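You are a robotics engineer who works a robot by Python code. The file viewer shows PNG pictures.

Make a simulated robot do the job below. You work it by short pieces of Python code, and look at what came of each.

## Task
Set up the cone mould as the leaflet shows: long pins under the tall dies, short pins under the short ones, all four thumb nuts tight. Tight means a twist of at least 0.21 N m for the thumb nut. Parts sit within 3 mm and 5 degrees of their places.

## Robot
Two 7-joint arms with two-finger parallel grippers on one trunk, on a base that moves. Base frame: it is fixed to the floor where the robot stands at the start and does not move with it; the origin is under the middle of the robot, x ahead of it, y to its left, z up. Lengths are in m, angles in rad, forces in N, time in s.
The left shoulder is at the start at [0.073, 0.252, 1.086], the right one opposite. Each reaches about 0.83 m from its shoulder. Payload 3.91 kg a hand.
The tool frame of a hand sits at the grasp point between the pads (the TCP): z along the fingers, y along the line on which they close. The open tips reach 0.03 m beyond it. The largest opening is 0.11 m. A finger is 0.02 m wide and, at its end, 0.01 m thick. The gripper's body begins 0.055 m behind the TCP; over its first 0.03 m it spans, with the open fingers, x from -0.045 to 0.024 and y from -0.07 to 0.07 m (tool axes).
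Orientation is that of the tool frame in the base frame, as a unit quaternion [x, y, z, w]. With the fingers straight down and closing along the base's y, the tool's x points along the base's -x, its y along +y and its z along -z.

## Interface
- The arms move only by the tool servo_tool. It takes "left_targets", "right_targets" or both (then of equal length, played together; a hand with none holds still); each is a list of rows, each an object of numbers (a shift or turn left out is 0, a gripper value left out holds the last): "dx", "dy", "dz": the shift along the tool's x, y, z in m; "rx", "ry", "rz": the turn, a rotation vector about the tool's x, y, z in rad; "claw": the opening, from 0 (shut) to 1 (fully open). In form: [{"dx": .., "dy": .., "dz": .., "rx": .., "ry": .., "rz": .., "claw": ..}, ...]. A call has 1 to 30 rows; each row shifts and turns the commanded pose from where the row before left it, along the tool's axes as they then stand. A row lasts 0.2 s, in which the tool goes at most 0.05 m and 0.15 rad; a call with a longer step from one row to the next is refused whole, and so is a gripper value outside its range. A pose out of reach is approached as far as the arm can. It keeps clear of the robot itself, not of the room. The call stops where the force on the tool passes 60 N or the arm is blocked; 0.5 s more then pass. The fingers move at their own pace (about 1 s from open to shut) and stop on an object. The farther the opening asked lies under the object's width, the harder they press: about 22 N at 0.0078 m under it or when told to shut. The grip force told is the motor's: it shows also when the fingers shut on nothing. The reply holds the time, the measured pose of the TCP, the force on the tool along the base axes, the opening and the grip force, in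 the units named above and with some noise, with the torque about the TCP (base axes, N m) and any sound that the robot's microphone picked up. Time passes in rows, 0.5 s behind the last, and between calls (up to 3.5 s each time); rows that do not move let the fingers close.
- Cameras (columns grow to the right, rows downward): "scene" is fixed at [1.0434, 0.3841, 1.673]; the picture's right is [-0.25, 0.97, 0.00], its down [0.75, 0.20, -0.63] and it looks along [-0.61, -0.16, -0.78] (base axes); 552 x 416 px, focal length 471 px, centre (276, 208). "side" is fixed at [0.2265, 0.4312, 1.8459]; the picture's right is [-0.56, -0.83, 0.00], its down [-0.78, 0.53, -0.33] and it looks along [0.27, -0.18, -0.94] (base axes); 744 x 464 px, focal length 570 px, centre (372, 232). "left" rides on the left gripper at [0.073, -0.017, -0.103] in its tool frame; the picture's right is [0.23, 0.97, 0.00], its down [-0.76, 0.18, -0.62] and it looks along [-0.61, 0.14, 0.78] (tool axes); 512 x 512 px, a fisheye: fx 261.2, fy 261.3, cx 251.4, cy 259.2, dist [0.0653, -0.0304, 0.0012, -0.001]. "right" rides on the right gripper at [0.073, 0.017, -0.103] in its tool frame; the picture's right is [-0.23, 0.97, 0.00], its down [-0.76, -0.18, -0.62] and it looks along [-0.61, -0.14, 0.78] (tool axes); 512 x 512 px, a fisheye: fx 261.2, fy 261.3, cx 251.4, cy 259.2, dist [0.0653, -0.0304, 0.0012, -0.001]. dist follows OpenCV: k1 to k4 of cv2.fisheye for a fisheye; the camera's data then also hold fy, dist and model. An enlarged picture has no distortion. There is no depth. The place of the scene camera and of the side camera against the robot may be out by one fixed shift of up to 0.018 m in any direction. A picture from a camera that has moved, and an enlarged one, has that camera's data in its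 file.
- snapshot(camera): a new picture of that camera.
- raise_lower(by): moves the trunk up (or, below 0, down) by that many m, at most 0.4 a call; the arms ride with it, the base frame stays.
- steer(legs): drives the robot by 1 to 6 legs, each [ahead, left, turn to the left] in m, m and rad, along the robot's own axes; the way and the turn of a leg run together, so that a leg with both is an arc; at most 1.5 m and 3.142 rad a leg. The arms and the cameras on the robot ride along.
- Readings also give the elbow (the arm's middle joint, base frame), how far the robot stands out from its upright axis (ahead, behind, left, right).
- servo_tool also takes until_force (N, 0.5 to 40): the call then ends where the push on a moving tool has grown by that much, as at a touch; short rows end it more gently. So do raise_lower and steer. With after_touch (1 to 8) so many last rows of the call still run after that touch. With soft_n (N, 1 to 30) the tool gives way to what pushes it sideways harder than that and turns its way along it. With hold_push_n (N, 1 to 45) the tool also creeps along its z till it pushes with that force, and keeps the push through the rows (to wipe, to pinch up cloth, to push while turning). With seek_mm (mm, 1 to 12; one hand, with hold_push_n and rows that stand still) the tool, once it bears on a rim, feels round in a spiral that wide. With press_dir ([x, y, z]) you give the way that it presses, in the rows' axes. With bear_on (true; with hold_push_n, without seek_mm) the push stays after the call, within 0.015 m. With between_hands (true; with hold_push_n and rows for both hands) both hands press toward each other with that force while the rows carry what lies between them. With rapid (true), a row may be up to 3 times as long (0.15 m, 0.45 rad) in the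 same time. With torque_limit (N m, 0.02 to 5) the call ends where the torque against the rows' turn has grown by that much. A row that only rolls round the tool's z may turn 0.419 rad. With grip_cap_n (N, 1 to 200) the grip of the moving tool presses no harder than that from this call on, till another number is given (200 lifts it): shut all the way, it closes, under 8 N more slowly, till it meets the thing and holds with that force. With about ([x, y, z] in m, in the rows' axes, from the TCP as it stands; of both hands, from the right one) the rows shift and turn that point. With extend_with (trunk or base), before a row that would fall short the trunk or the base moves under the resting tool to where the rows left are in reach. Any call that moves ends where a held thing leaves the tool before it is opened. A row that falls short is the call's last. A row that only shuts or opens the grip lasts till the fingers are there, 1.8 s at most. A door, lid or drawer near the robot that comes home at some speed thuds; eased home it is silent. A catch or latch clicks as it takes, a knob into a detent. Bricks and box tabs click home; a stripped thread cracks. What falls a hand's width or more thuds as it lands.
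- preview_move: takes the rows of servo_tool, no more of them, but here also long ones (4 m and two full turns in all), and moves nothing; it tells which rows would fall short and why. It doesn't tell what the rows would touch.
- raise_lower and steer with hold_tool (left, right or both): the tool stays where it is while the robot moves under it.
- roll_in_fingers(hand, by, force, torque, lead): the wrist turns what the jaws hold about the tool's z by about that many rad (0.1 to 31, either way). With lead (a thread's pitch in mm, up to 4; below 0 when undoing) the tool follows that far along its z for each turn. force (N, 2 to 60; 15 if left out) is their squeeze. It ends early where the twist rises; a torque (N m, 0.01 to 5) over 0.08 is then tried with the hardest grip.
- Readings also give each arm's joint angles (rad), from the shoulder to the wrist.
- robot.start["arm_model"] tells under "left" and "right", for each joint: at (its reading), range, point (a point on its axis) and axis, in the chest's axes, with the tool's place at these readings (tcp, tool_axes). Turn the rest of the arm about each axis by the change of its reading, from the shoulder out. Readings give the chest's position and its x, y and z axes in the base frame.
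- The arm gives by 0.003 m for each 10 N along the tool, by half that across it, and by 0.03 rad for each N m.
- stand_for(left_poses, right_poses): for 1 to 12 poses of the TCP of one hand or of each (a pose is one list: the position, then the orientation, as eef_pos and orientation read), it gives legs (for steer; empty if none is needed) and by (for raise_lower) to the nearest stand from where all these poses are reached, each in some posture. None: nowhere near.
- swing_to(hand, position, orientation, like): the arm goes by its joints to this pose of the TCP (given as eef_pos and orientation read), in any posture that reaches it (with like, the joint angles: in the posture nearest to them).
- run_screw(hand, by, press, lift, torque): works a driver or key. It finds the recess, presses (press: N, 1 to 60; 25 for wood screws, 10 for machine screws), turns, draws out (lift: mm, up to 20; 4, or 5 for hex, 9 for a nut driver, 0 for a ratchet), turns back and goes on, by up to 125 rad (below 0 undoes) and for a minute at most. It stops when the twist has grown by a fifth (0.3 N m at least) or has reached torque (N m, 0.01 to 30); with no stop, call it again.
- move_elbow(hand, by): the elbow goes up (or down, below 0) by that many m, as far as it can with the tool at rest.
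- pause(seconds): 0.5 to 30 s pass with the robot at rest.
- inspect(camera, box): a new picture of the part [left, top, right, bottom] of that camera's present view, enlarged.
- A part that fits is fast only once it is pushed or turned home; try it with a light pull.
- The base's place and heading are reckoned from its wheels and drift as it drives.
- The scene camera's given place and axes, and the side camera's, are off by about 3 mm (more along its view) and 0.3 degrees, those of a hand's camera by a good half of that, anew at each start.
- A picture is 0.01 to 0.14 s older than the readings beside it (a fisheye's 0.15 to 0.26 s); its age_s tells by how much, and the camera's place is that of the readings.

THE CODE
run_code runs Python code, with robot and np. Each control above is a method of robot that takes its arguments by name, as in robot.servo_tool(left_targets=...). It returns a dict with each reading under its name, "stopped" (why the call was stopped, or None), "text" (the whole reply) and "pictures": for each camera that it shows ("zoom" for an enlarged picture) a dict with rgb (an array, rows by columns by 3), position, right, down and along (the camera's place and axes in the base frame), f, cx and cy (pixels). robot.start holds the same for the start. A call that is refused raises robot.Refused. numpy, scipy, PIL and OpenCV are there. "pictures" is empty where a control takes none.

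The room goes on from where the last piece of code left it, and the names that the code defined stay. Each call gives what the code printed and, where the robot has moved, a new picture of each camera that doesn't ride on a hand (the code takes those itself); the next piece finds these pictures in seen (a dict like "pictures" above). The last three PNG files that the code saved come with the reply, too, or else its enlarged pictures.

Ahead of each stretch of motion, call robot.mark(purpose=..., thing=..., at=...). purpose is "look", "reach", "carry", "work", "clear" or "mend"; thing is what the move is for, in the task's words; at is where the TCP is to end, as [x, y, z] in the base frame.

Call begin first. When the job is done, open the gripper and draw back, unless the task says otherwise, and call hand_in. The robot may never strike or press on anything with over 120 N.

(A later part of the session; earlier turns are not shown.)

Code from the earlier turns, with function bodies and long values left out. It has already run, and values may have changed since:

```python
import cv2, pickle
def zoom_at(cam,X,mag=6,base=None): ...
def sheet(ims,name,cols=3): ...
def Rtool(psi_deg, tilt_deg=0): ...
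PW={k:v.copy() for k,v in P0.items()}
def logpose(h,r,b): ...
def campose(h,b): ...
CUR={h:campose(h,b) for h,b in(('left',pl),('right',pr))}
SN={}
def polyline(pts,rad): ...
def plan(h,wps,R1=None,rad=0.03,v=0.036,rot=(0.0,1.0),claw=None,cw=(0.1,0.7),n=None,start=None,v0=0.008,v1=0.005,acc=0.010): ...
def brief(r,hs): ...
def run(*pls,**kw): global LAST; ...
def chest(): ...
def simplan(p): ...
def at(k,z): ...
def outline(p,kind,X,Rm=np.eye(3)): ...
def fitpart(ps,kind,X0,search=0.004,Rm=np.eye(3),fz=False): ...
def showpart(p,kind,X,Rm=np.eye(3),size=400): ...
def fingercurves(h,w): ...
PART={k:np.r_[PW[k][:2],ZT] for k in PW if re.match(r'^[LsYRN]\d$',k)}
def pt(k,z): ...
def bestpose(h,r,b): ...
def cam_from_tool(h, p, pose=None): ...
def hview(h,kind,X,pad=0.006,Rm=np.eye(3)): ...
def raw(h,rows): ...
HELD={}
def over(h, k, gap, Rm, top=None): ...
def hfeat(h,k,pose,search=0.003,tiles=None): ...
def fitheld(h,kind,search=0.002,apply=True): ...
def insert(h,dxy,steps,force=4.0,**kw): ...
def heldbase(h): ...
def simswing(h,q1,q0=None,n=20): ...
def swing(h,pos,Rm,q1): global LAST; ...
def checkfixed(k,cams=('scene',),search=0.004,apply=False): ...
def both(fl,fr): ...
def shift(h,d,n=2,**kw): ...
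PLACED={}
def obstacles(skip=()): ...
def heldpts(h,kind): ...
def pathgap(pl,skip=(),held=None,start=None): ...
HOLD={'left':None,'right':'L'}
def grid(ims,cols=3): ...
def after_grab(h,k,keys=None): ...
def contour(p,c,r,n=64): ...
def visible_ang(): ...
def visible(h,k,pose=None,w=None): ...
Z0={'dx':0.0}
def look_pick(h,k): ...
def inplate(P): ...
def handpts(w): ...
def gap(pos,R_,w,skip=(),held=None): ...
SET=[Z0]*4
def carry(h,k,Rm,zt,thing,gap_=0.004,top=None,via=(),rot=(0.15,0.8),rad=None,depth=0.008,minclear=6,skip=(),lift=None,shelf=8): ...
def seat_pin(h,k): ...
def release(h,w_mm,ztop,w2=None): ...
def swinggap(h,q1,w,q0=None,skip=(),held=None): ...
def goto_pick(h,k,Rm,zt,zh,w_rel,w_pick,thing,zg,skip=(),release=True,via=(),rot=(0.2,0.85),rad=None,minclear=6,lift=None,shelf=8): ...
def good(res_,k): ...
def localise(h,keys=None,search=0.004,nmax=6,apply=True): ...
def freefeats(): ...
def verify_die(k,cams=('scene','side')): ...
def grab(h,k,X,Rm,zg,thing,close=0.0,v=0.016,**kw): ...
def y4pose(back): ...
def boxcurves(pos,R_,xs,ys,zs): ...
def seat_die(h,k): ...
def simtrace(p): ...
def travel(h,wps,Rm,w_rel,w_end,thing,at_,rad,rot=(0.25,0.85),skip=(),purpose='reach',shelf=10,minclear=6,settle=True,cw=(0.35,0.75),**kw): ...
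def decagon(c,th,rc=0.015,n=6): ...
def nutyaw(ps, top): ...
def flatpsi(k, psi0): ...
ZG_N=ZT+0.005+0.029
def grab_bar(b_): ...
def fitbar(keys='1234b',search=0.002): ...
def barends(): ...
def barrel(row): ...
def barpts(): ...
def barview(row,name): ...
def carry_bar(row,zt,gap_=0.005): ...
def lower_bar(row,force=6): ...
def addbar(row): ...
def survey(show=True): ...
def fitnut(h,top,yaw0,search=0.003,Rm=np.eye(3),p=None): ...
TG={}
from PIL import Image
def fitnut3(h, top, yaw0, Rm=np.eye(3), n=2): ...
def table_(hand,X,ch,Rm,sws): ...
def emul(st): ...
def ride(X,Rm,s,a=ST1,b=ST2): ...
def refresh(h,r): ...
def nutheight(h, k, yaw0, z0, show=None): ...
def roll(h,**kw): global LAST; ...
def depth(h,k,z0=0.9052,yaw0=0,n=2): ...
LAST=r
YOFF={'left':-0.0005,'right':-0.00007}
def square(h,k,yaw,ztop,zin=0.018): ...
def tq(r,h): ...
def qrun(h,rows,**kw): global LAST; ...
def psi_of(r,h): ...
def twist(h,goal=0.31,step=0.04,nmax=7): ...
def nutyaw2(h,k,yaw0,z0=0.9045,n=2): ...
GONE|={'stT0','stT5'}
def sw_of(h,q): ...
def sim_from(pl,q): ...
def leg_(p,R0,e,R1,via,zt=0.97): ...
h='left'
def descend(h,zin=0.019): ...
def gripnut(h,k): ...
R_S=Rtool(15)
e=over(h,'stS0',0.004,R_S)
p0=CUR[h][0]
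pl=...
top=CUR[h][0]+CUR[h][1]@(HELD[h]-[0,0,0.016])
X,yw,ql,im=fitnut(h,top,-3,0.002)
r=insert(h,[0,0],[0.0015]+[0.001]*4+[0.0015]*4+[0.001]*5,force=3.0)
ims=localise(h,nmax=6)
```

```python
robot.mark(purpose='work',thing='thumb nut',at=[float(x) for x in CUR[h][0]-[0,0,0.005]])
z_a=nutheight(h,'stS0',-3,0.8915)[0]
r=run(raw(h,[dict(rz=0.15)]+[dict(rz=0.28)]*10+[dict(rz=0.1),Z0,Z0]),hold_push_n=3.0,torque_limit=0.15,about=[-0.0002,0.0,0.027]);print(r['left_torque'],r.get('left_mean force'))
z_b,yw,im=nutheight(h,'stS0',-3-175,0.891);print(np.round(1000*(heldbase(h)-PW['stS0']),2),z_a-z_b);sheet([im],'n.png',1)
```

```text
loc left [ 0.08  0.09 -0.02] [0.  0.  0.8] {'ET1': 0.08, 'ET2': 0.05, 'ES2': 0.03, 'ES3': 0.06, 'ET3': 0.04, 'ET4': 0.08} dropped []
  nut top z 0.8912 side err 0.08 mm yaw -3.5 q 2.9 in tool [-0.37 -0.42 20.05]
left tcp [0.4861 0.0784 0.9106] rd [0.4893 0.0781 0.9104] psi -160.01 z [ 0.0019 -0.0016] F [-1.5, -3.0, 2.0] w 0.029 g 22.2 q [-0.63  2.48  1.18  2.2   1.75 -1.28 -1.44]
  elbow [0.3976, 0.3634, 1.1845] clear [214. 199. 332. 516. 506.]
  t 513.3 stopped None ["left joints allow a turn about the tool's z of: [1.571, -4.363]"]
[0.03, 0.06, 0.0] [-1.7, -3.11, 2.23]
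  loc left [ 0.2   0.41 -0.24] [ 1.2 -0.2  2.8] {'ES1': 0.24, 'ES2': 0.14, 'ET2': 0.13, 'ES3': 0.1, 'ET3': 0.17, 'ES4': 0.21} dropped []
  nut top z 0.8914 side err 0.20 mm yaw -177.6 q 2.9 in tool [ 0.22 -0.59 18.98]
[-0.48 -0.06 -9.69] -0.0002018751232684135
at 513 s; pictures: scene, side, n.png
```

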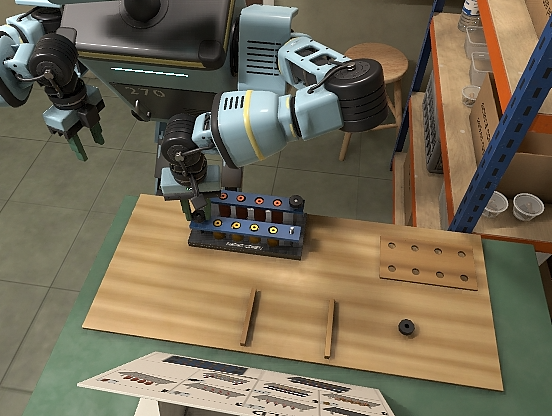

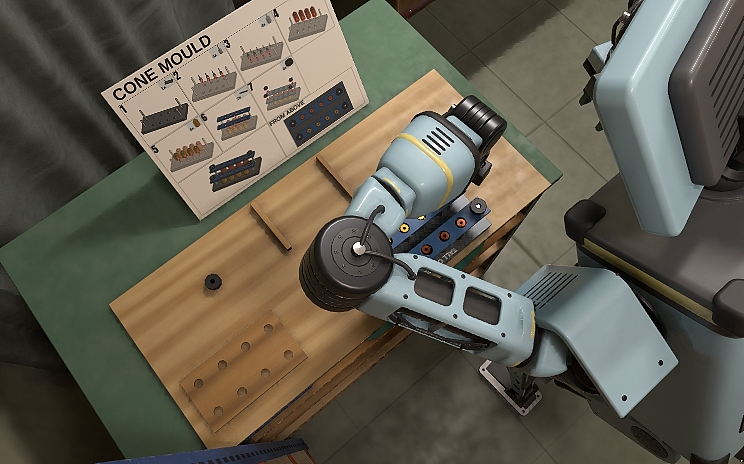

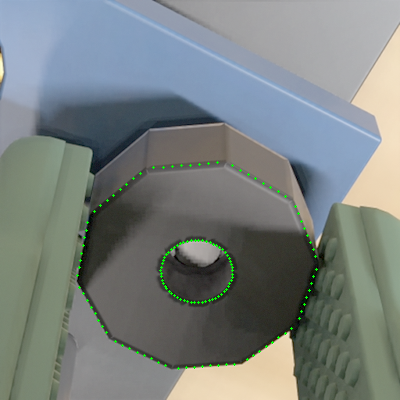

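```python
r=roll('left',by=19.0,lead=1.25,force=15);HOLD['left']=None
localise(h,nmax=6);im=depth('left','stS0',0.887)
z=zoom_at('scene',PW['stS0']);sheet([im,cv2.resize(z['rgb'],(531,400))[:,65:465]],'n.png',2)
```

```text
left tcp [0.4859 0.0794 0.9073] rd [0.4883 0.0782 0.9075] psi -168.62 z [ 0.0016 -0.0005] F [0.0, 0.2, 0.2] w 0.0454 g 0.1 q [-0.48  2.54  1.01  2.21  1.83 -1.14 -1.62]
  elbow [0.3931, 0.3441, 1.2201] clear [228. 213. 341. 515. 502.]
  t 580.0 stopped None ['fingers rolled: 19.007', 'strokes: 7']
  torque [-0.01, 0.03, -0.02]
  loc left [ 0.88 -0.65 -0.44] [0.5 0.2 1. ] {'stS0': 0.13, 'ES2': 0.02, 'ES3': 0.03, 'ES4': 0.08} dropped []
left stS0 [(np.float64(2.63), np.float64(2.97), np.float64(-5.2), np.float64(2.1)), (np.float64(2.65), np.float64(2.97), np.float64(-5.4), np.float64(2.1))]
at 580 s; pictures: scene, side, n.png
```

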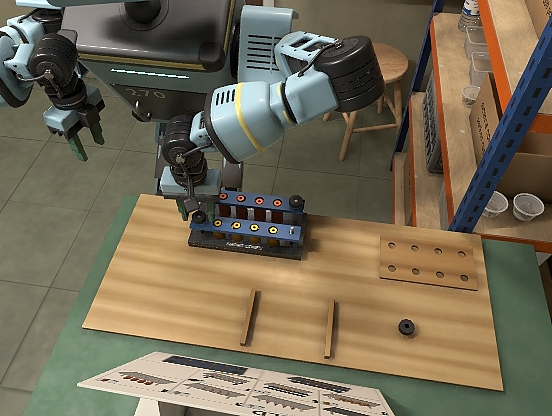

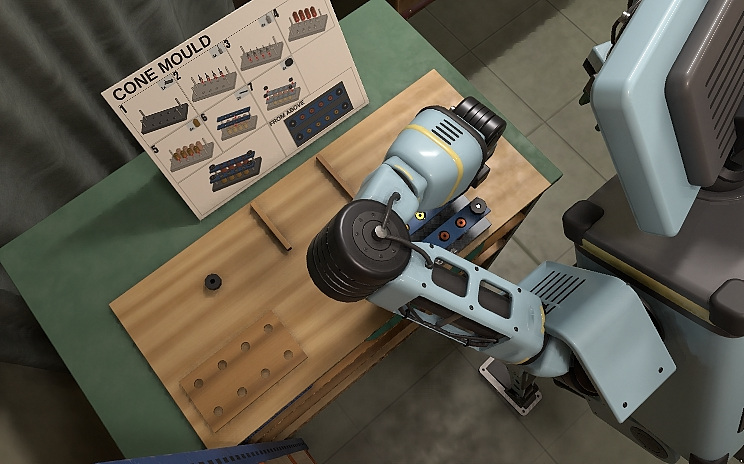

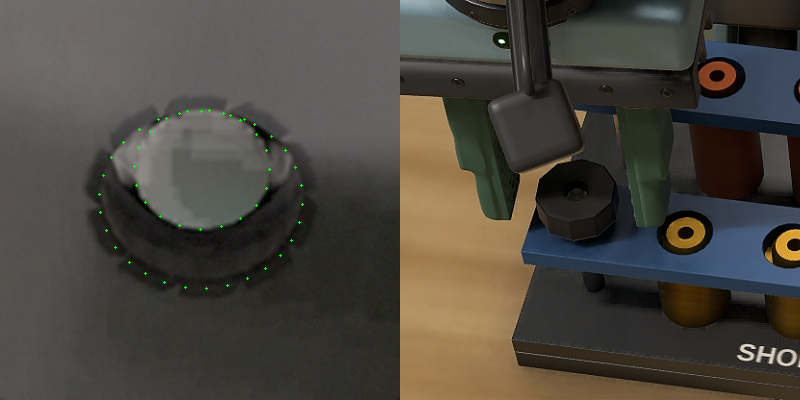

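```python
za=zoom_at('scene',PW['stS5'])
r=roll('left',by=5.8,lead=1.25,force=15,torque=0.30)
localise(h,nmax=6);im=depth('left','stS0',0.8863)
zb=zoom_at('scene',PW['stS5']);sheet([im]+[cv2.resize(z['rgb'][108:308,176:376],(400,400)) for z in(za,zb)],'n.png',3)
```

```text
left tcp [0.4867 0.079  0.9059] rd [0.4888 0.0781 0.9064] psi -141.01 z [ 0.0072 -0.0021] F [-0.9, 0.1, -0.1] w 0.0454 g 0.1 q [-0.47  2.55  1.    2.21  1.82 -1.12 -1.14]
  elbow [0.3922, 0.3414, 1.2225] clear [228. 213. 342. 515. 499.]
  t 606.3 stopped None ['fingers rolled: 5.794', 'strokes: 3']
  torque [0.02, 0.01, 0.02]
  loc left [ 0.52  0.47 -0.47] [0.3 0.1 1. ] {'stS0': 0.09, 'ES1': 0.07, 'ES2': 0.06, 'ET1': 0.01, 'ES3': 0.08, 'ET2': 0.09} dropped []
left stS0 [(np.float64(1.38), np.float64(3.0), np.float64(-14.0), np.float64(2.4)), (np.float64(1.38), np.float64(3.0), np.float64(-14.0), np.float64(2.4))]
at 606 s; pictures: scene, side, n.png
```

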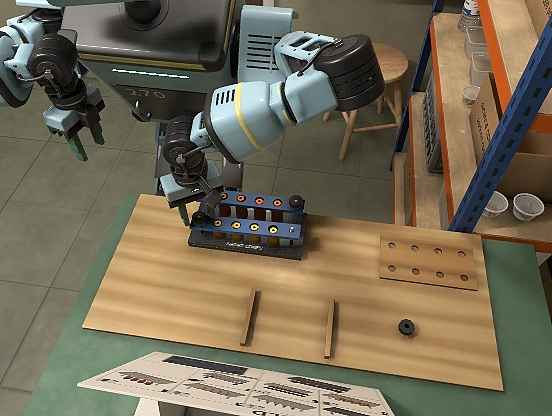

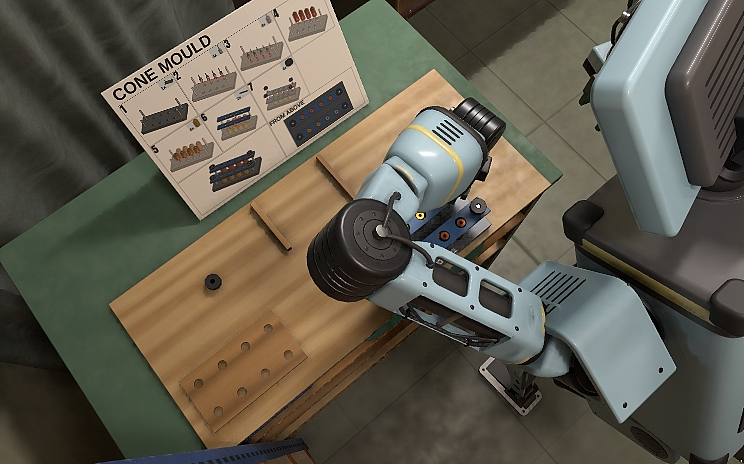

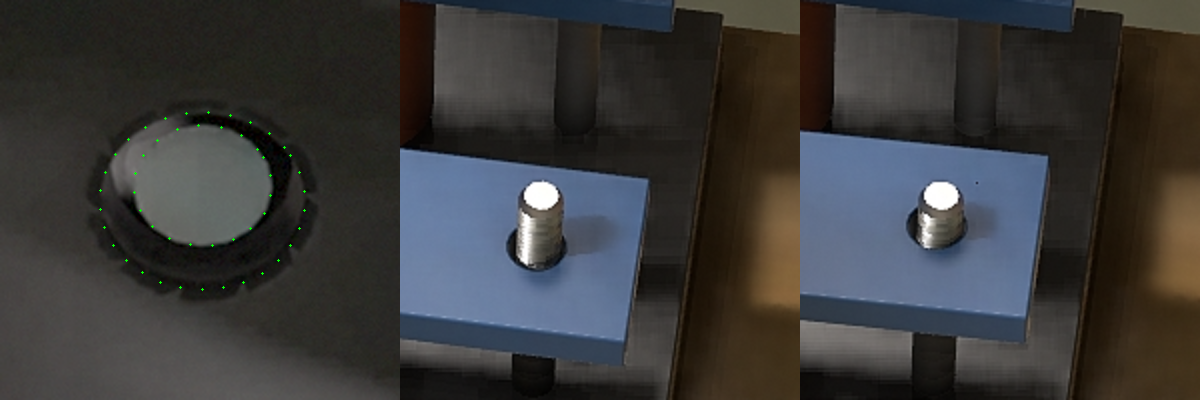

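```python
robot.mark(purpose='mend',thing='thumb nut',at=[float(x) for x in CUR[h][0]])
v=CUR[h][1].T@(np.r_[PW['stS0'][:2],0.8859]-CUR[h][0]);print('nut top in tool',np.round(1000*v,2))
n=10;a=2.85
r=run(raw(h,[{'claw':0.0}]+[dict(rz=-0.15)]+[dict(rz=-(a-0.25)/n)]*n+[dict(rz=-0.1),Z0]),about=[float(v[0]),float(v[1]-YOFF[h]),0.027]);print(r['left_torque'])
localise(h,nmax=6);im=depth('left','stS0',0.8865)
zb=zoom_at('scene',PW['stS5']);sheet([im]+[cv2.resize(z['rgb'][108:308,176:376],(400,400)) for z in(za,zb)],'n.png',3)
```

```text
nut top in tool [-0.77 -0.44 19.51]
left tcp [0.4849 0.0784 0.9064] rd [0.4889 0.0776 0.907 ] psi 22.59 z [0.0051 0.0056] F [1.3, 4.2, 0.8] w 0.0288 g 21.8 q [-0.57  2.5   1.13  2.21  1.77 -1.24  1.74]
  elbow [0.396, 0.3569, 1.1887] clear [218. 203. 336. 517. 504.]
  t 609.5 stopped None ["left joints allow a turn about the tool's z of: [4.712, -1.222]"]
[0.04, -0.07, -0.02]
  loc left [ 1.48  1.2  -1.46] [ 1.   0.4 -2.7] {'stS0': 0.33, 'ES3': 0.27, 'ET3': 0.18} dropped ['ET1', 'ET2', 'ES2']
left stS0 [(np.float64(1.75), np.float64(2.95), np.float64(4.9), np.float64(2.1)), (np.float64(1.74), np.float64(2.95), np.float64(5.3), np.float64(2.1))]
at 610 s; pictures: scene, side, n.png
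```

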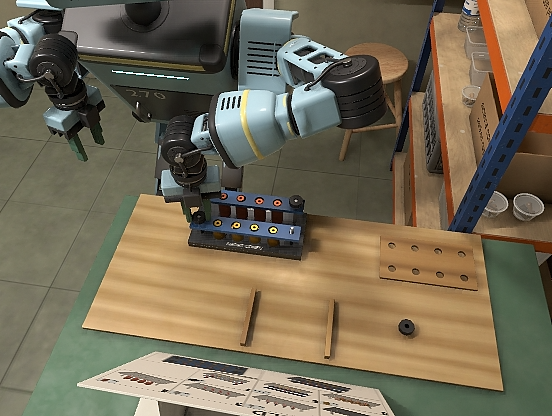

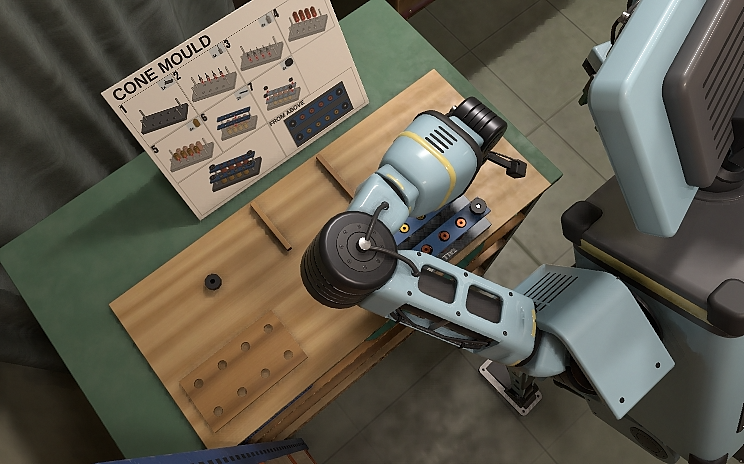

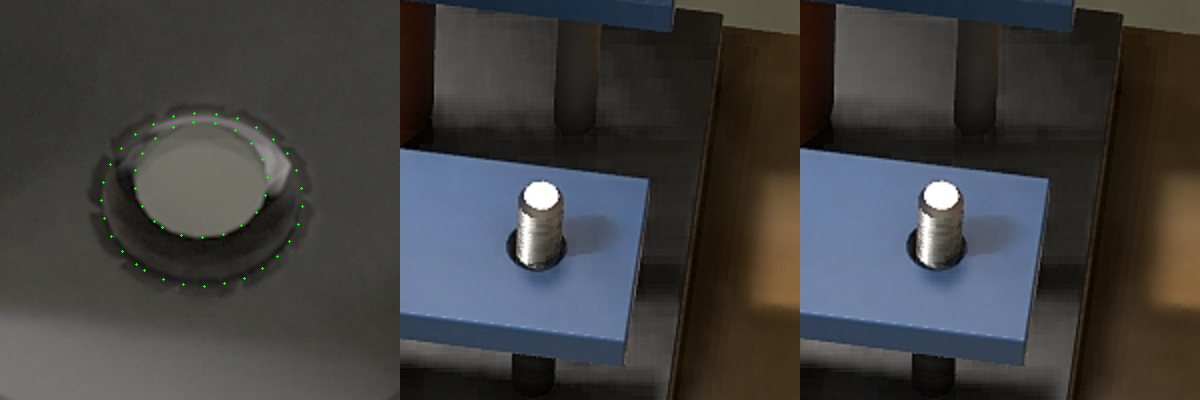

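```python
refresh(h,LAST);PLACED['nS0']=(*PW['stS0'][:2],0.015,0.8866);GONE|={'stS0'}
R_N3=Rtool(flatpsi('N3',15));print(flatpsi('N3',15));p0=CUR[h][0];eN=np.r_[PW['N3'][:2],ZG_N+0.022]
ok=travel(h,[np.r_[p0[:2],0.95],[0.56,0.30,0.94],np.r_[eN[:2],0.895],eN],R_N3,45,45,'thumb nut',np.r_[eN[:2],ZG_N],[0.02,0.1,0.025],skip=('nS0',),minclear=4,shelf=20,v1=0.004)
if ok:
    ims=[cv2.resize(i,(400,400)) for i in localise(h,nmax=6)[:2]]
    X,yw,ql,im=fitnut(h,PW['N3'],28,0.004);ims.append(im);print(X,yw,ql,'in tool',np.round(1000*CUR[h][1].T@(X-CUR[h][0]),2));TG[h]=(X,yw,ql);sheet(ims,'n.png',3)
```

```text
10.0
rows 24 gap (8.9, 'barS3') every row is in reach [ 97.  82. 103. 229. 183.]
left tcp [0.595  0.5384 0.8641] rd [0.5996 0.536  0.8644] psi 10.00 z [-0.0006 -0.0019] F [0.2, 0.2, 0.0] w 0.0451 g 0.1 q [-0.77  2.09  1.01  1.01  1.86 -1.36 -0.04]
  elbow [0.3135, 0.4451, 1.1122] clear [114.  99. 112. 237. 190.]
  t 615.1 stopped None ["left joints allow a turn about the tool's z of: [2.967, -3.142]"]
  loc: too few ['N3']
[0.5939 0.5386 0.8268] 28.48013746184788 3.1467220512045717 in tool [ 0.98  0.43 37.22]
at 615 s; pictures: scene, side, n.png
```

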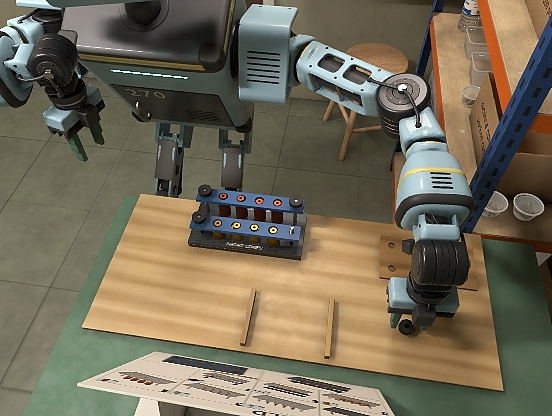

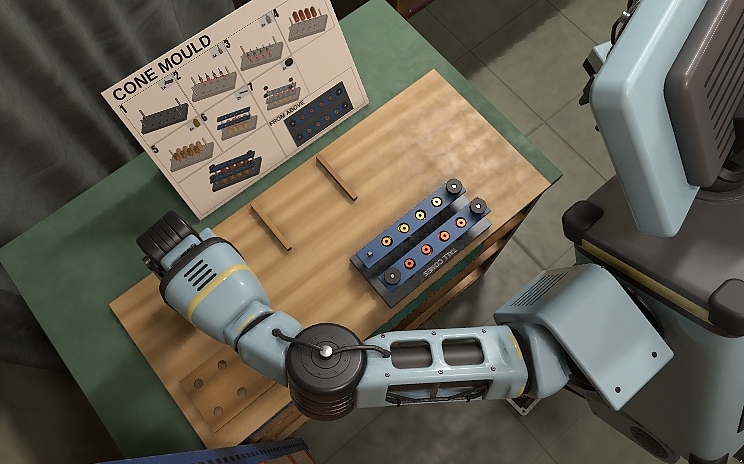

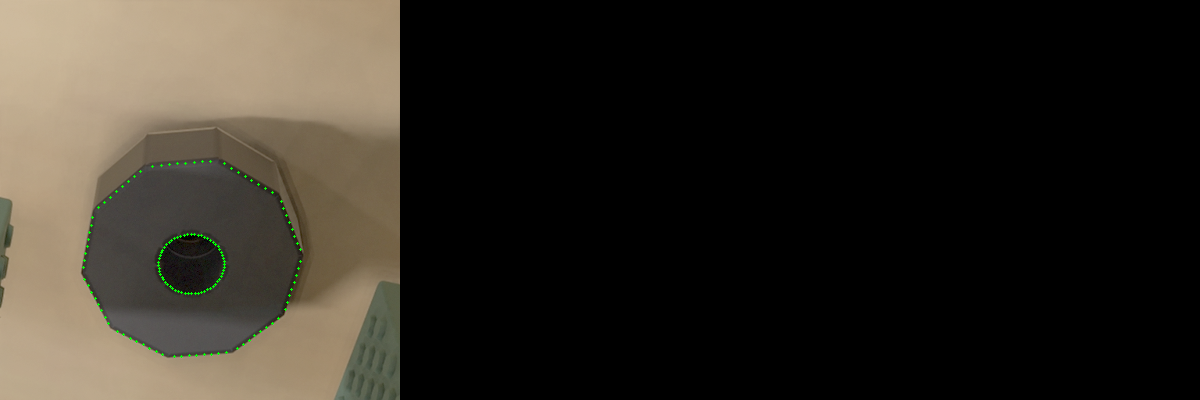

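```python
v,im=descend('left',0.0185)
if abs(v[0])<0.0011 and abs(v[1]-YOFF[h])<0.0012:
    im2=gripnut('left','N3');sheet([im,cv2.resize(im2,(400,400))],'n.png',2)
    R_S=Rtool(15);e=over(h,'stS5',0.004,R_S);p0=CUR[h][0]
    pl=plan(h,[np.r_[p0[:2],0.90],np.r_[e[:2],0.96],e],R_S,rad=[0.045,0.028],v1=0.003)
    print(len(pl['rows']),pathgap(pl,skip=('stS5',),held=heldpts(h,'N')),simtrace(pl));print(robot.preview_move(left_targets=pl['rows'])['text'])
```

```text
left tcp [0.5934 0.5391 0.8462] rd [0.5978 0.5386 0.847 ] psi 9.91 z [-0.0006 -0.0026] F [0.1, 0.7, 0.6] w 0.0451 g 0.0 q [-0.81  2.09  1.    1.01  1.87 -1.32 -0.04]
  elbow [0.3132, 0.4476, 1.1049] clear [115. 100. 112. 236. 190.]
  t 616.4 stopped None ["left joints allow a turn about the tool's z of: [2.967, -3.142]"]
in tool [-0.46 -0.68 19.4 ] 28.492121196229512 3.1208377724243865
left tcp [0.5934 0.5391 0.8462] rd [0.5978 0.5386 0.8469] psi 9.95 z [-0.0005 -0.0026] F [0.0, 0.1, 0.9] w 0.029 g 22.0 q [-0.81  2.09  1.    1.01  1.87 -1.32 -0.04]
  elbow [0.3132, 0.4476, 1.1049] clear [115. 100. 112. 236. 190.]
  t 617.4 stopped None ["left joints allow a turn about the tool's z of: [2.967, -3.142]"]
[[-0.47 -0.36 19.37 28.08 15.03  4.36]
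 [-0.47 -0.36 19.37 28.02 15.03  4.37]]
15 (17.8, 'barS34') ('95/2.07 94/2.06 88/2.03 79/1.97 71/1.91 66/1.87 63/1.84 60/1.82 60/1.82 60/1.82 62/1.83 63/1.84 63/1.85 63/1.85 63/1.84', array([-0.42,  1.84,  1.01,  2.24,  1.71, -1.5 ,  1.05]))
every row is in reach
at 617 s; pictures: scene, side, n.png
```

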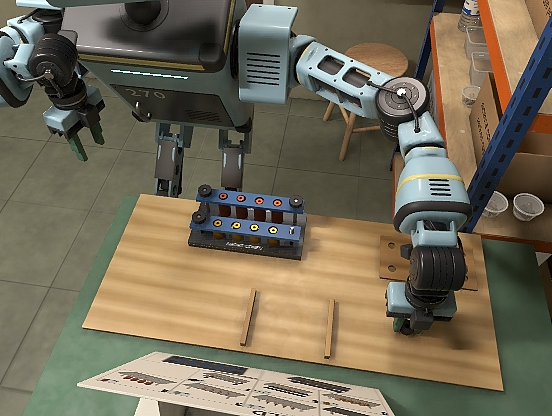

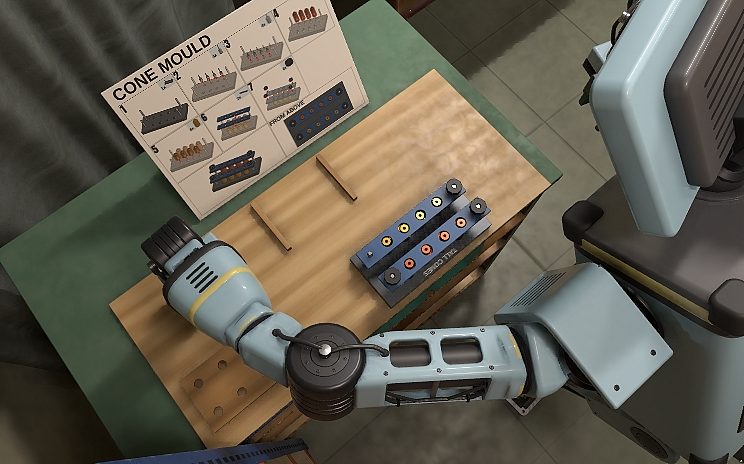

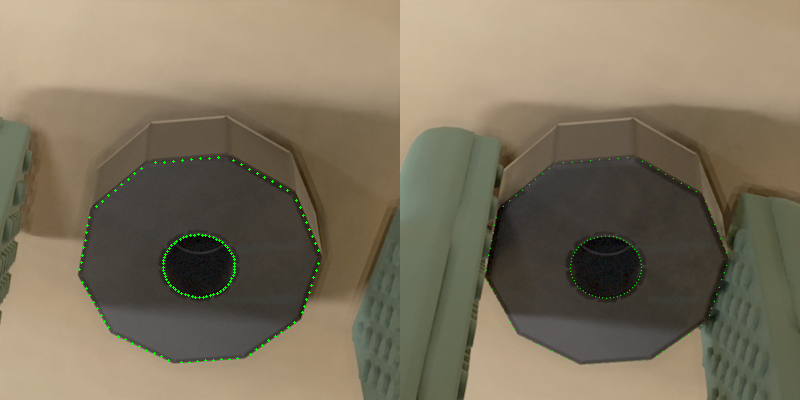

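```python
refresh('right',LAST);pR=CUR['right'][0];R_S0=Rtool(95);eR=np.r_[PW['stS0'][:2],0.8866+0.0185+0.02]
plR=plan('right',[np.r_[eR[:2],0.975],eR],R_S0,rad=0.04,v1=0.003,n=len(pl['rows']))
g=pathgap(plR);t=robot.preview_move(left_targets=pl['rows'],right_targets=plR['rows'])['text'];print(g,t)
if g[0]>5 and 'every row' in t:
    pl['rows']+=SET;robot.mark(purpose='carry',thing='thumb nut',at=[float(x) for x in e-[0,0,0.013]]);r=run(pl,plR)
    ims=localise(h,nmax=8);sheet(ims,'loc.png',8);print(np.round(1000*(heldbase(h)-PW['stS5']),2))
    top=CUR[h][0]+CUR[h][1]@(HELD[h]-[0,0,0.016]);X,yw,ql,im=fitnut(h,top,33,0.002);print('nut top in tool',np.round(1000*CUR[h][1].T@(X-CUR[h][0]),2),yw,ql)
    Image.fromarray(np.hstack([SN['left']['rgb'],SN['right']['rgb']])).resize((1536,768)).save('hands.png')
```

```text
(11.7, 'barT0') every row is in reach
left tcp [0.4641 0.2777 0.9229] rd [0.4677 0.2772 0.9233] psi 14.92 z [ 0.0007 -0.0014] F [1.0, 0.5, -0.3] w 0.029 g 22.6 q [-0.43  1.87  0.98  2.22  1.7  -1.47  1.04]
  elbow [0.2326, 0.4747, 1.1405] clear [ 81.  66. 158. 323. 310.]
right tcp [0.4853 0.0809 0.925 ] rd [0.487  0.0798 0.9244] psi 94.89 z [ 0.0042 -0.0019] F [0.4, 0.3, -0.4] w 0.0449 g 0.1 q [ 2.15 -0.18 -1.53  1.47  1.61 -1.61  0.11]
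  t 621.3 stopped None ["left joints allow a turn about the tool's z of: [4.014, -1.92]", "right joints allow a turn about the tool's z of: [2.793, -2.967]"]
  loc left [-1.13  0.66 -0.08] [1.8 0.1 0.3] {'ET4': 0.17, 'ES4': 0.21, 'ET3': 0.03, 'ES3': 0.06, 'ES2': 0.07, 'ET2': 0.09, 'ES1': 0.15, 'W11': 0.15} dropped []
[-0.76  0.08  2.93]
nut top in tool [-0.64 -0.39 19.37] 33.26380861519836 2.5590720806505685
at 621 s; pictures: scene, side, loc.png, hands.png
```

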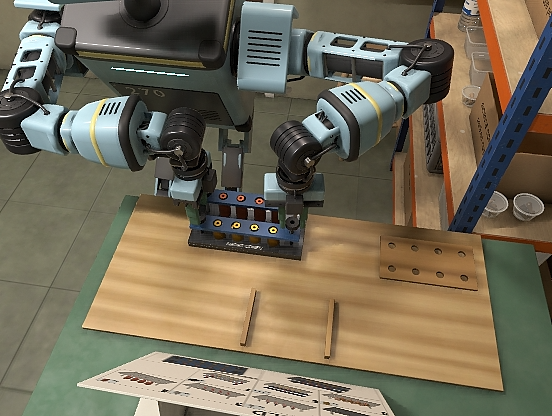

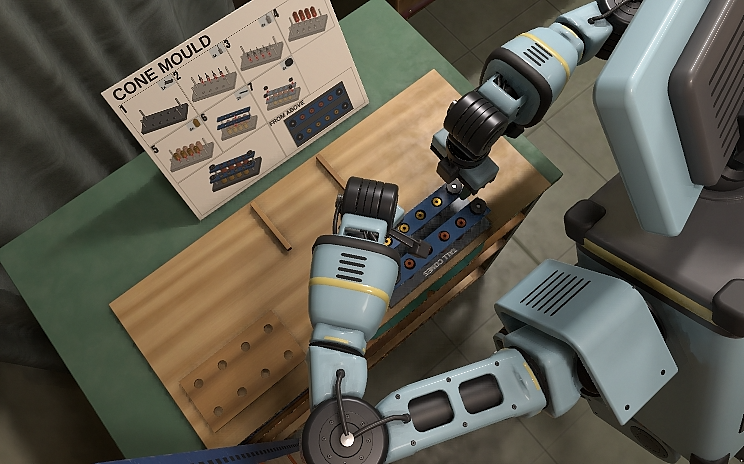

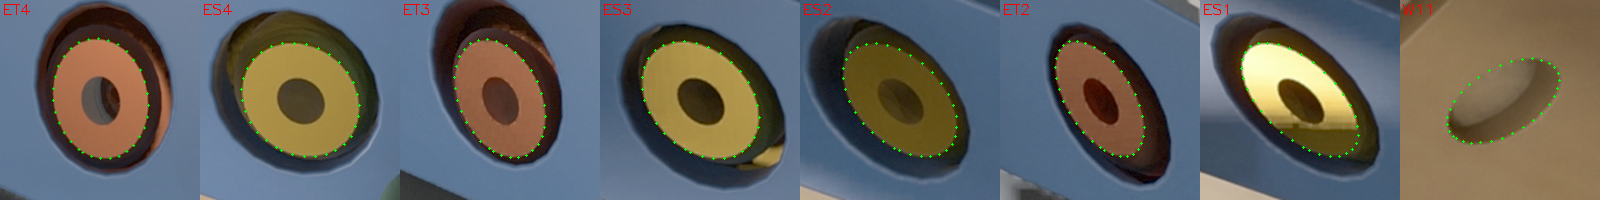

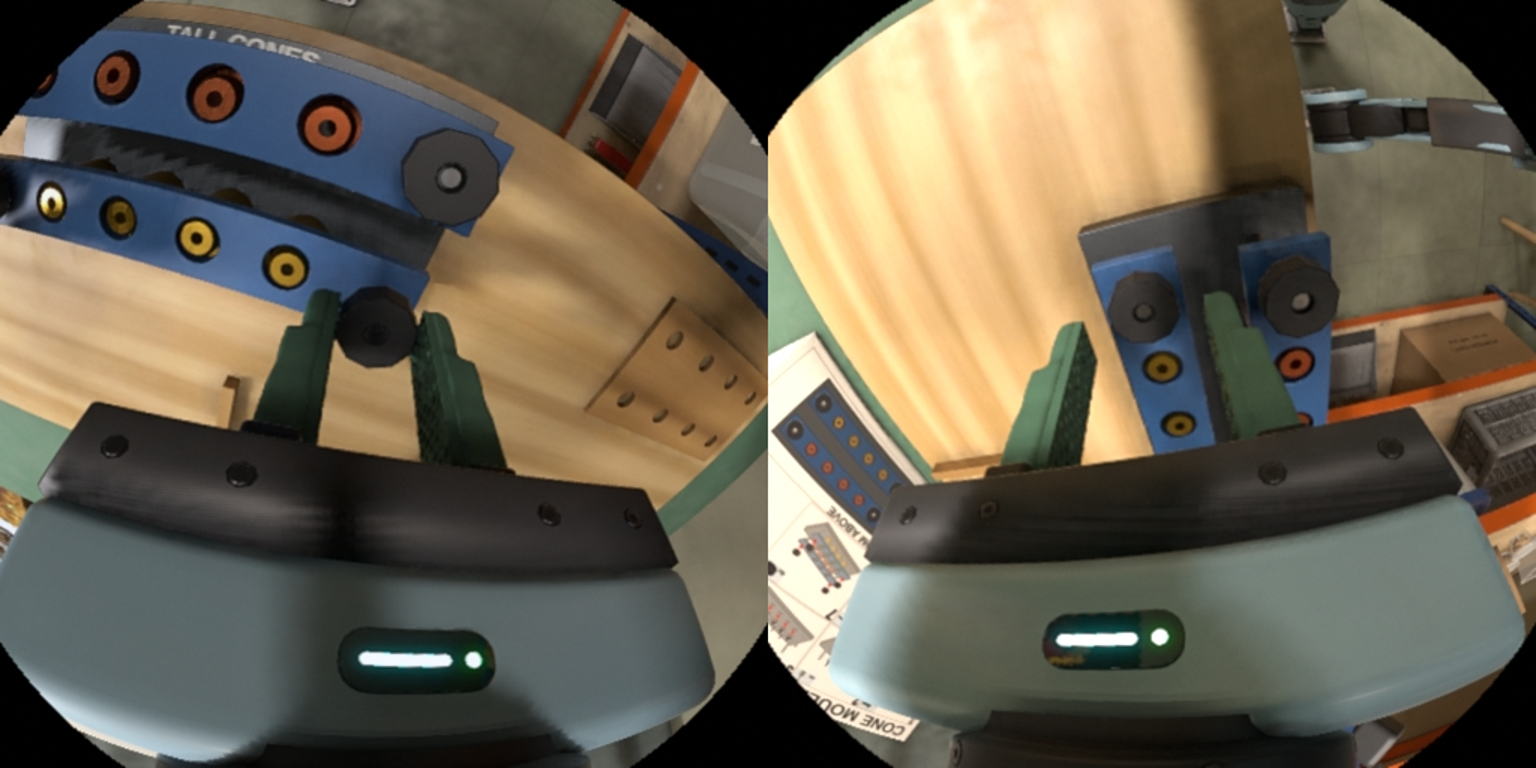

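```python
HELD[h][0]=-0.0006
localise(h,keys=['stT5','ET4','ES4','ET3','ES3','ES2','ET2','ES1'],nmax=8,search=0.002);off=heldbase(h)-PW['stS5'];print(np.round(1000*off,2))
r=insert(h,-0.8*off[:2],[0.0005,0.001]+[0.001]*4+[0.0015]*4+[0.001]*5,force=3.0)
localise(h,keys=['stT5','ET4','ES4','ET3','ES3','ES2'],nmax=6);print(np.round(1000*(heldbase(h)-PW['stS5']),2),r['left_torque'])
```

```text
loc left [-0.06 -0.07 -0.26] [-0.4 -0.2  1.2] {'stT5': 0.07, 'ET4': 0.09, 'ES4': 0.1, 'ET3': 0.06, 'ES3': 0.05, 'ES2': 0.06, 'ET2': 0.02, 'ES1': 0.11} dropped []
[-0.68  0.03  2.67]
left tcp [0.4651 0.2779 0.9104] rd [0.4682 0.2778 0.9097] psi 14.93 z [ 0.0049 -0.0014] F [2.2, 0.5, 0.4] w 0.029 g 21.8 q [-0.44  1.87  0.96  2.22  1.67 -1.44  1.05]
  elbow [0.2295, 0.4739, 1.1379] clear [ 81.  66. 158. 322. 310.]
  t 624.5 stopped stopped in row 13 (left hand): the force on the tool changed by as much as was asked; the commanded pose now lies on the row's line, as far along as the tool got ["left joints allow a turn about the tool's z of: [4.014, -1.92]", "stopped in row 13 (left hand): the force on the tool changed by as much as was asked; the commanded pose now lies on the row's line, as far along as the tool got"]
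  loc left [-1.29  0.56 -0.21] [ 0.  -0.1  0.9] {'stT5': 0.03, 'ES4': 0.07, 'ET4': 0.11, 'ET3': 0.05, 'ES3': 0.09, 'ES2': 0.11} dropped []
[ 0.36  0.19 -9.64] [-0.02, -0.08, 0.01]
at 625 s; pictures: scene, side, 1457_zoom.png, 1458_zoom.png, 1459_zoom.png
```

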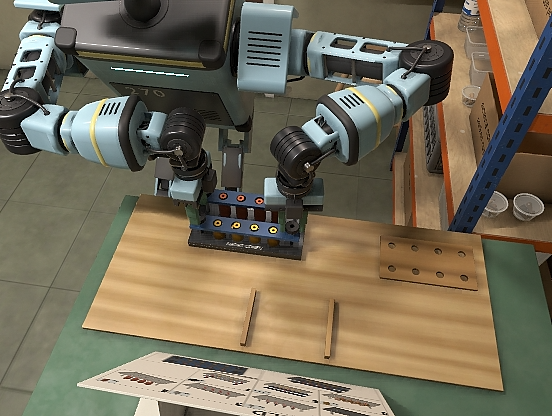

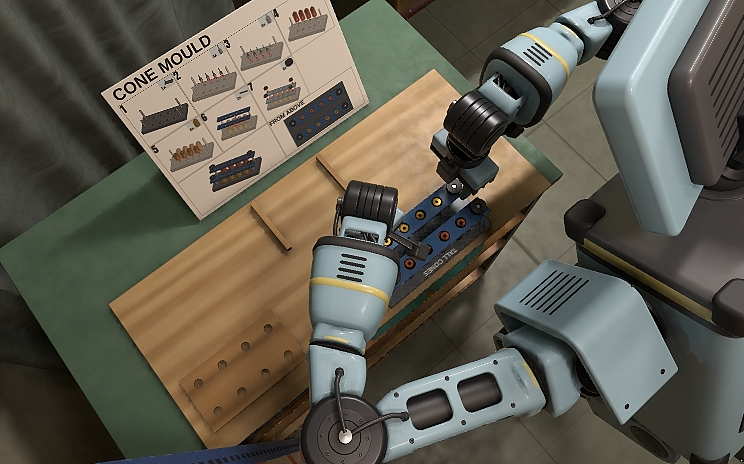

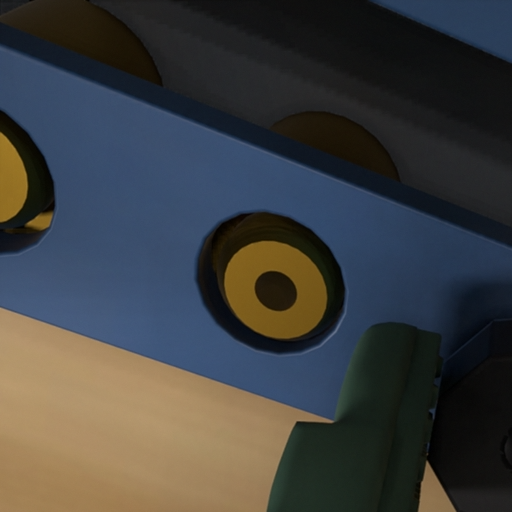

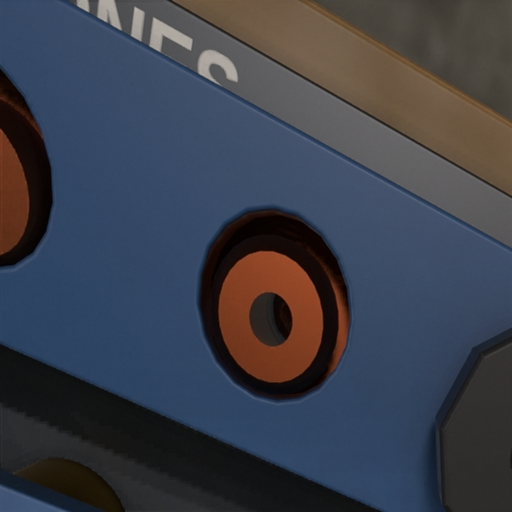

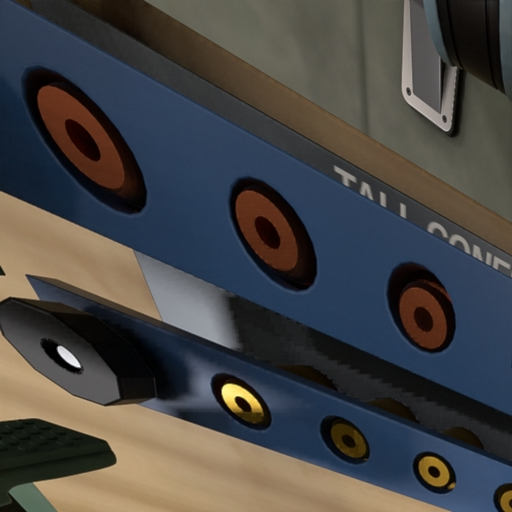

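```python
robot.mark(purpose='work',thing='thumb nut',at=[float(x) for x in CUR[h][0]-[0,0,0.005]])
z_a=heldbase(h)[2]
r=run(raw(h,[dict(rz=0.15)]+[dict(rz=0.28)]*10+[dict(rz=0.1),Z0,Z0]),hold_push_n=3.0,torque_limit=0.15,about=[-0.0006,0.0,0.027]);print(r['left_torque'],r.get('left_mean force'))
z_b,yw,im=nutheight(h,'stS5',33-175,0.891);print(np.round(1000*(heldbase(h)-PW['stS5']),2),z_a-heldbase(h)[2]);sheet([im],'n.png',1)
```

```text
left tcp [0.4645 0.2771 0.9099] rd [0.4679 0.2765 0.9109] psi -159.97 z [ 0.0007 -0.0016] F [-0.1, 0.9, 3.2] w 0.029 g 21.9 q [-0.38  1.88  0.88  2.22  1.69 -1.41 -2.01]
  elbow [0.2315, 0.4741, 1.1456] clear [ 83.  68. 160. 323. 313.]
  t 627.5 stopped None ["left joints allow a turn about the tool's z of: [0.873, -5.061]"]
[0.03, -0.05, 0.02] [0.27, 0.34, 3.14]
  loc left [ 0.49  0.87 -0.  ] [0.1 0.  0.4] {'ES3': 0.08, 'ES2': 0.02, 'ES1': 0.1} dropped []
  nut top z 0.8905 side err 0.05 mm yaw -140.4 q 2.5 in tool [-0.6  -0.39 19.36]
[ -0.    -0.01 -10.  ] 0.0003599798993193515
at 628 s; pictures: scene, side, n.png
```

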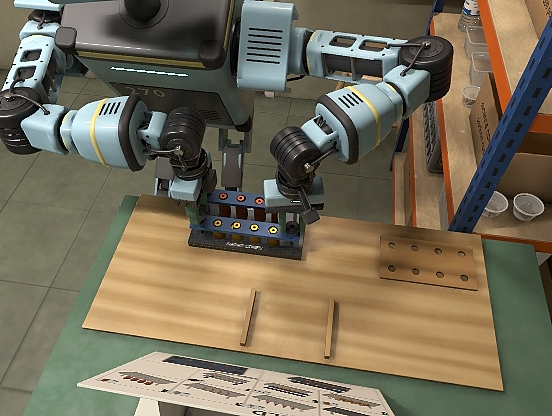

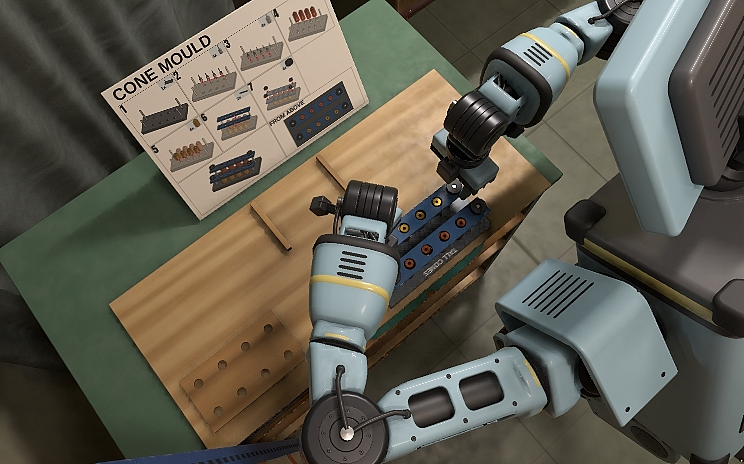

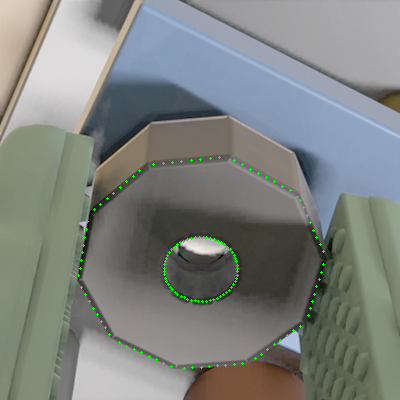

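```python
r=roll('left',by=29.0,lead=1.25,force=15,torque=0.30);HOLD['left']=None
localise(h,keys=['stS5','stT5','ES4','ES3','ES2','ET4','ET3'],nmax=6);im=depth('left','stS5',0.8863)
refresh('right',LAST);localise('right',keys=['stS0','stT0','ES1','ES2','ET1']);im2=depth('right','stS0',0.8865,5)
z=zoom_at('scene',PW['stS5']);sheet([im,im2,cv2.resize(z['rgb'],(531,400))[:,65:465]],'n.png',3)
```

```text
left tcp [0.4647 0.2776 0.905 ] rd [0.4686 0.2778 0.9062] psi 169.61 z [-0.002   0.0132] F [0.0, -0.5, 0.2] w 0.0452 g 0.1 q [-0.11  2.02  0.52  2.23  1.75 -1.23 -2.55]
  elbow [0.2384, 0.4563, 1.1969] clear [ 99.  84. 172. 325. 301.]
  t 693.8 stopped None ['fingers rolled: 19.373', 'strokes: 7']
  torque [0.02, 0.0, 0.03]
  loc left [-0.23 -0.19 -0.35] [0.1 0.1 0.3] {'stS5': 0.06, 'ES4': 0.09, 'ES3': 0.04, 'ET3': 0.04, 'ES2': 0.05} dropped []
left stS5 [(np.float64(2.62), np.float64(3.03), np.float64(7.8), np.float64(2.9)), (np.float64(2.63), np.float64(3.03), np.float64(7.8), np.float64(2.9))]
  loc right [-0.26  0.84 -0.24] [-0.  -0.1  0.1] {'stS0': 0.02, 'stT0': 0.06, 'ES1': 0.05, 'ET1': 0.09, 'ES2': 0.02} dropped []
right stS0 [(np.float64(1.92), np.float64(3.01), np.float64(6.0), np.float64(2.0)), (np.float64(1.93), np.float64(3.01), np.float64(6.0), np.float64(2.0))]
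at 694 s; pictures: scene, side, n.png
```

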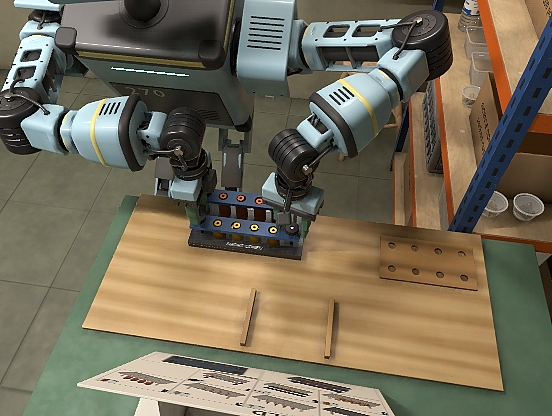

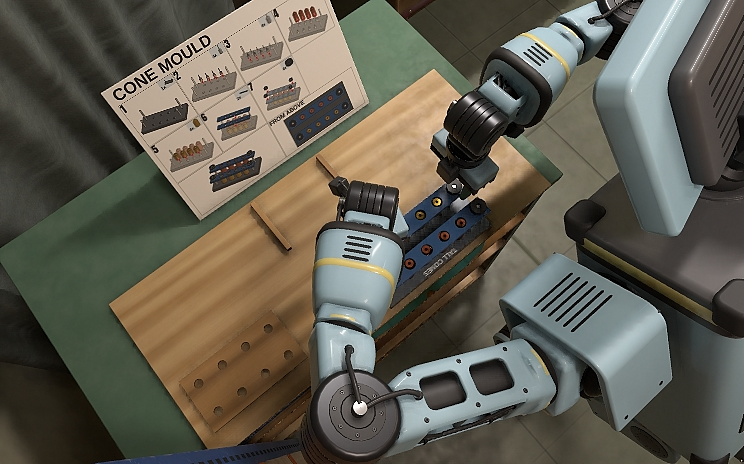

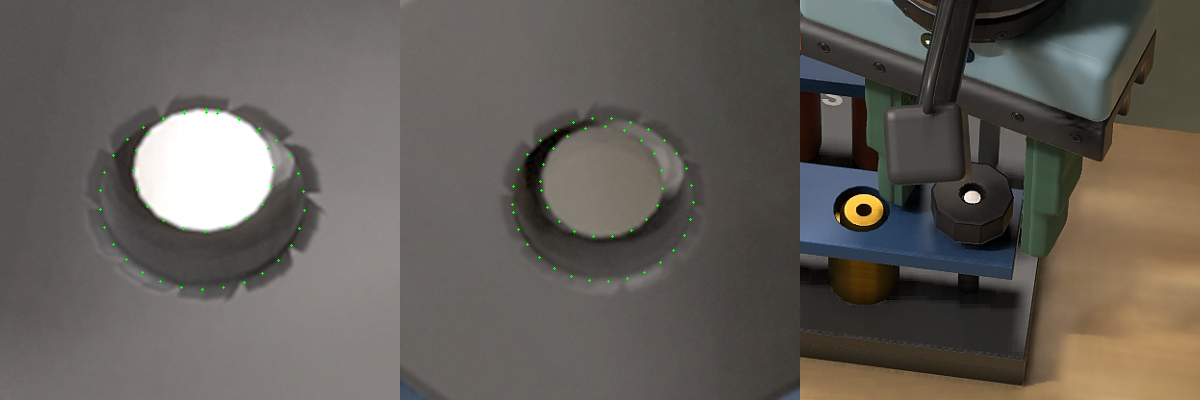

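```python
r=roll('left',by=8.0,lead=1.25,force=15,torque=0.30)
localise(h,keys=['stS5','stT5','ES4','ES3','ES2','ET4','ET3'],nmax=6);im=depth('left','stS5',0.8863)
refresh('right',LAST);localise('right',keys=['stS0','stT0','ES1','ES2','ET1']);im2=depth('right','stS0',0.8865,5)
z=zoom_at('scene',PW['stS5']);sheet([im,im2,cv2.resize(z['rgb'],(531,400))[:,65:465]],'n.png',3)
```

```text
left tcp [0.464  0.2781 0.9039] rd [0.467  0.2776 0.9041] psi -68.38 z [0.0008 0.0105] F [0.1, 0.0, 0.0] w 0.0459 g 0.0 q [-0.01  2.11  0.37  2.23  1.8  -1.12 -0.45]
  elbow [0.2421, 0.4445, 1.2252] clear [112.  97. 181. 324. 283.]
  t 728.1 stopped the twist at the wrist rose to the torque asked for ['fingers rolled: 3.84', 'strokes: 4', 'stopped: the twist at the wrist rose to the torque asked for']
  torque [-0.01, 0.02, 0.01]
  loc left [ 0.08  1.26 -0.23] [0.3 0.3 0.3] {'stS5': 0.03, 'stT5': 0.13, 'ES4': 0.09, 'ET4': 0.05} dropped []
left stS5 [(np.float64(2.03), np.float64(3.02), np.float64(2.1), np.float64(2.4)), (np.float64(2.02), np.float64(3.02), np.float64(2.1), np.float64(2.4))]
  loc right [-0.25  0.84 -0.24] [-0.  -0.1  0.2] {'stS0': 0.03, 'stT0': 0.07, 'ES1': 0.05, 'ET1': 0.1, 'ES2': 0.03} dropped []
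right stS0 [(np.float64(1.94), np.float64(3.0), np.float64(6.0), np.float64(2.0)), (np.float64(1.94), np.float64(3.01), np.float64(6.0), np.float64(2.0))]
at 728 s; pictures: scene, side, n.png
```

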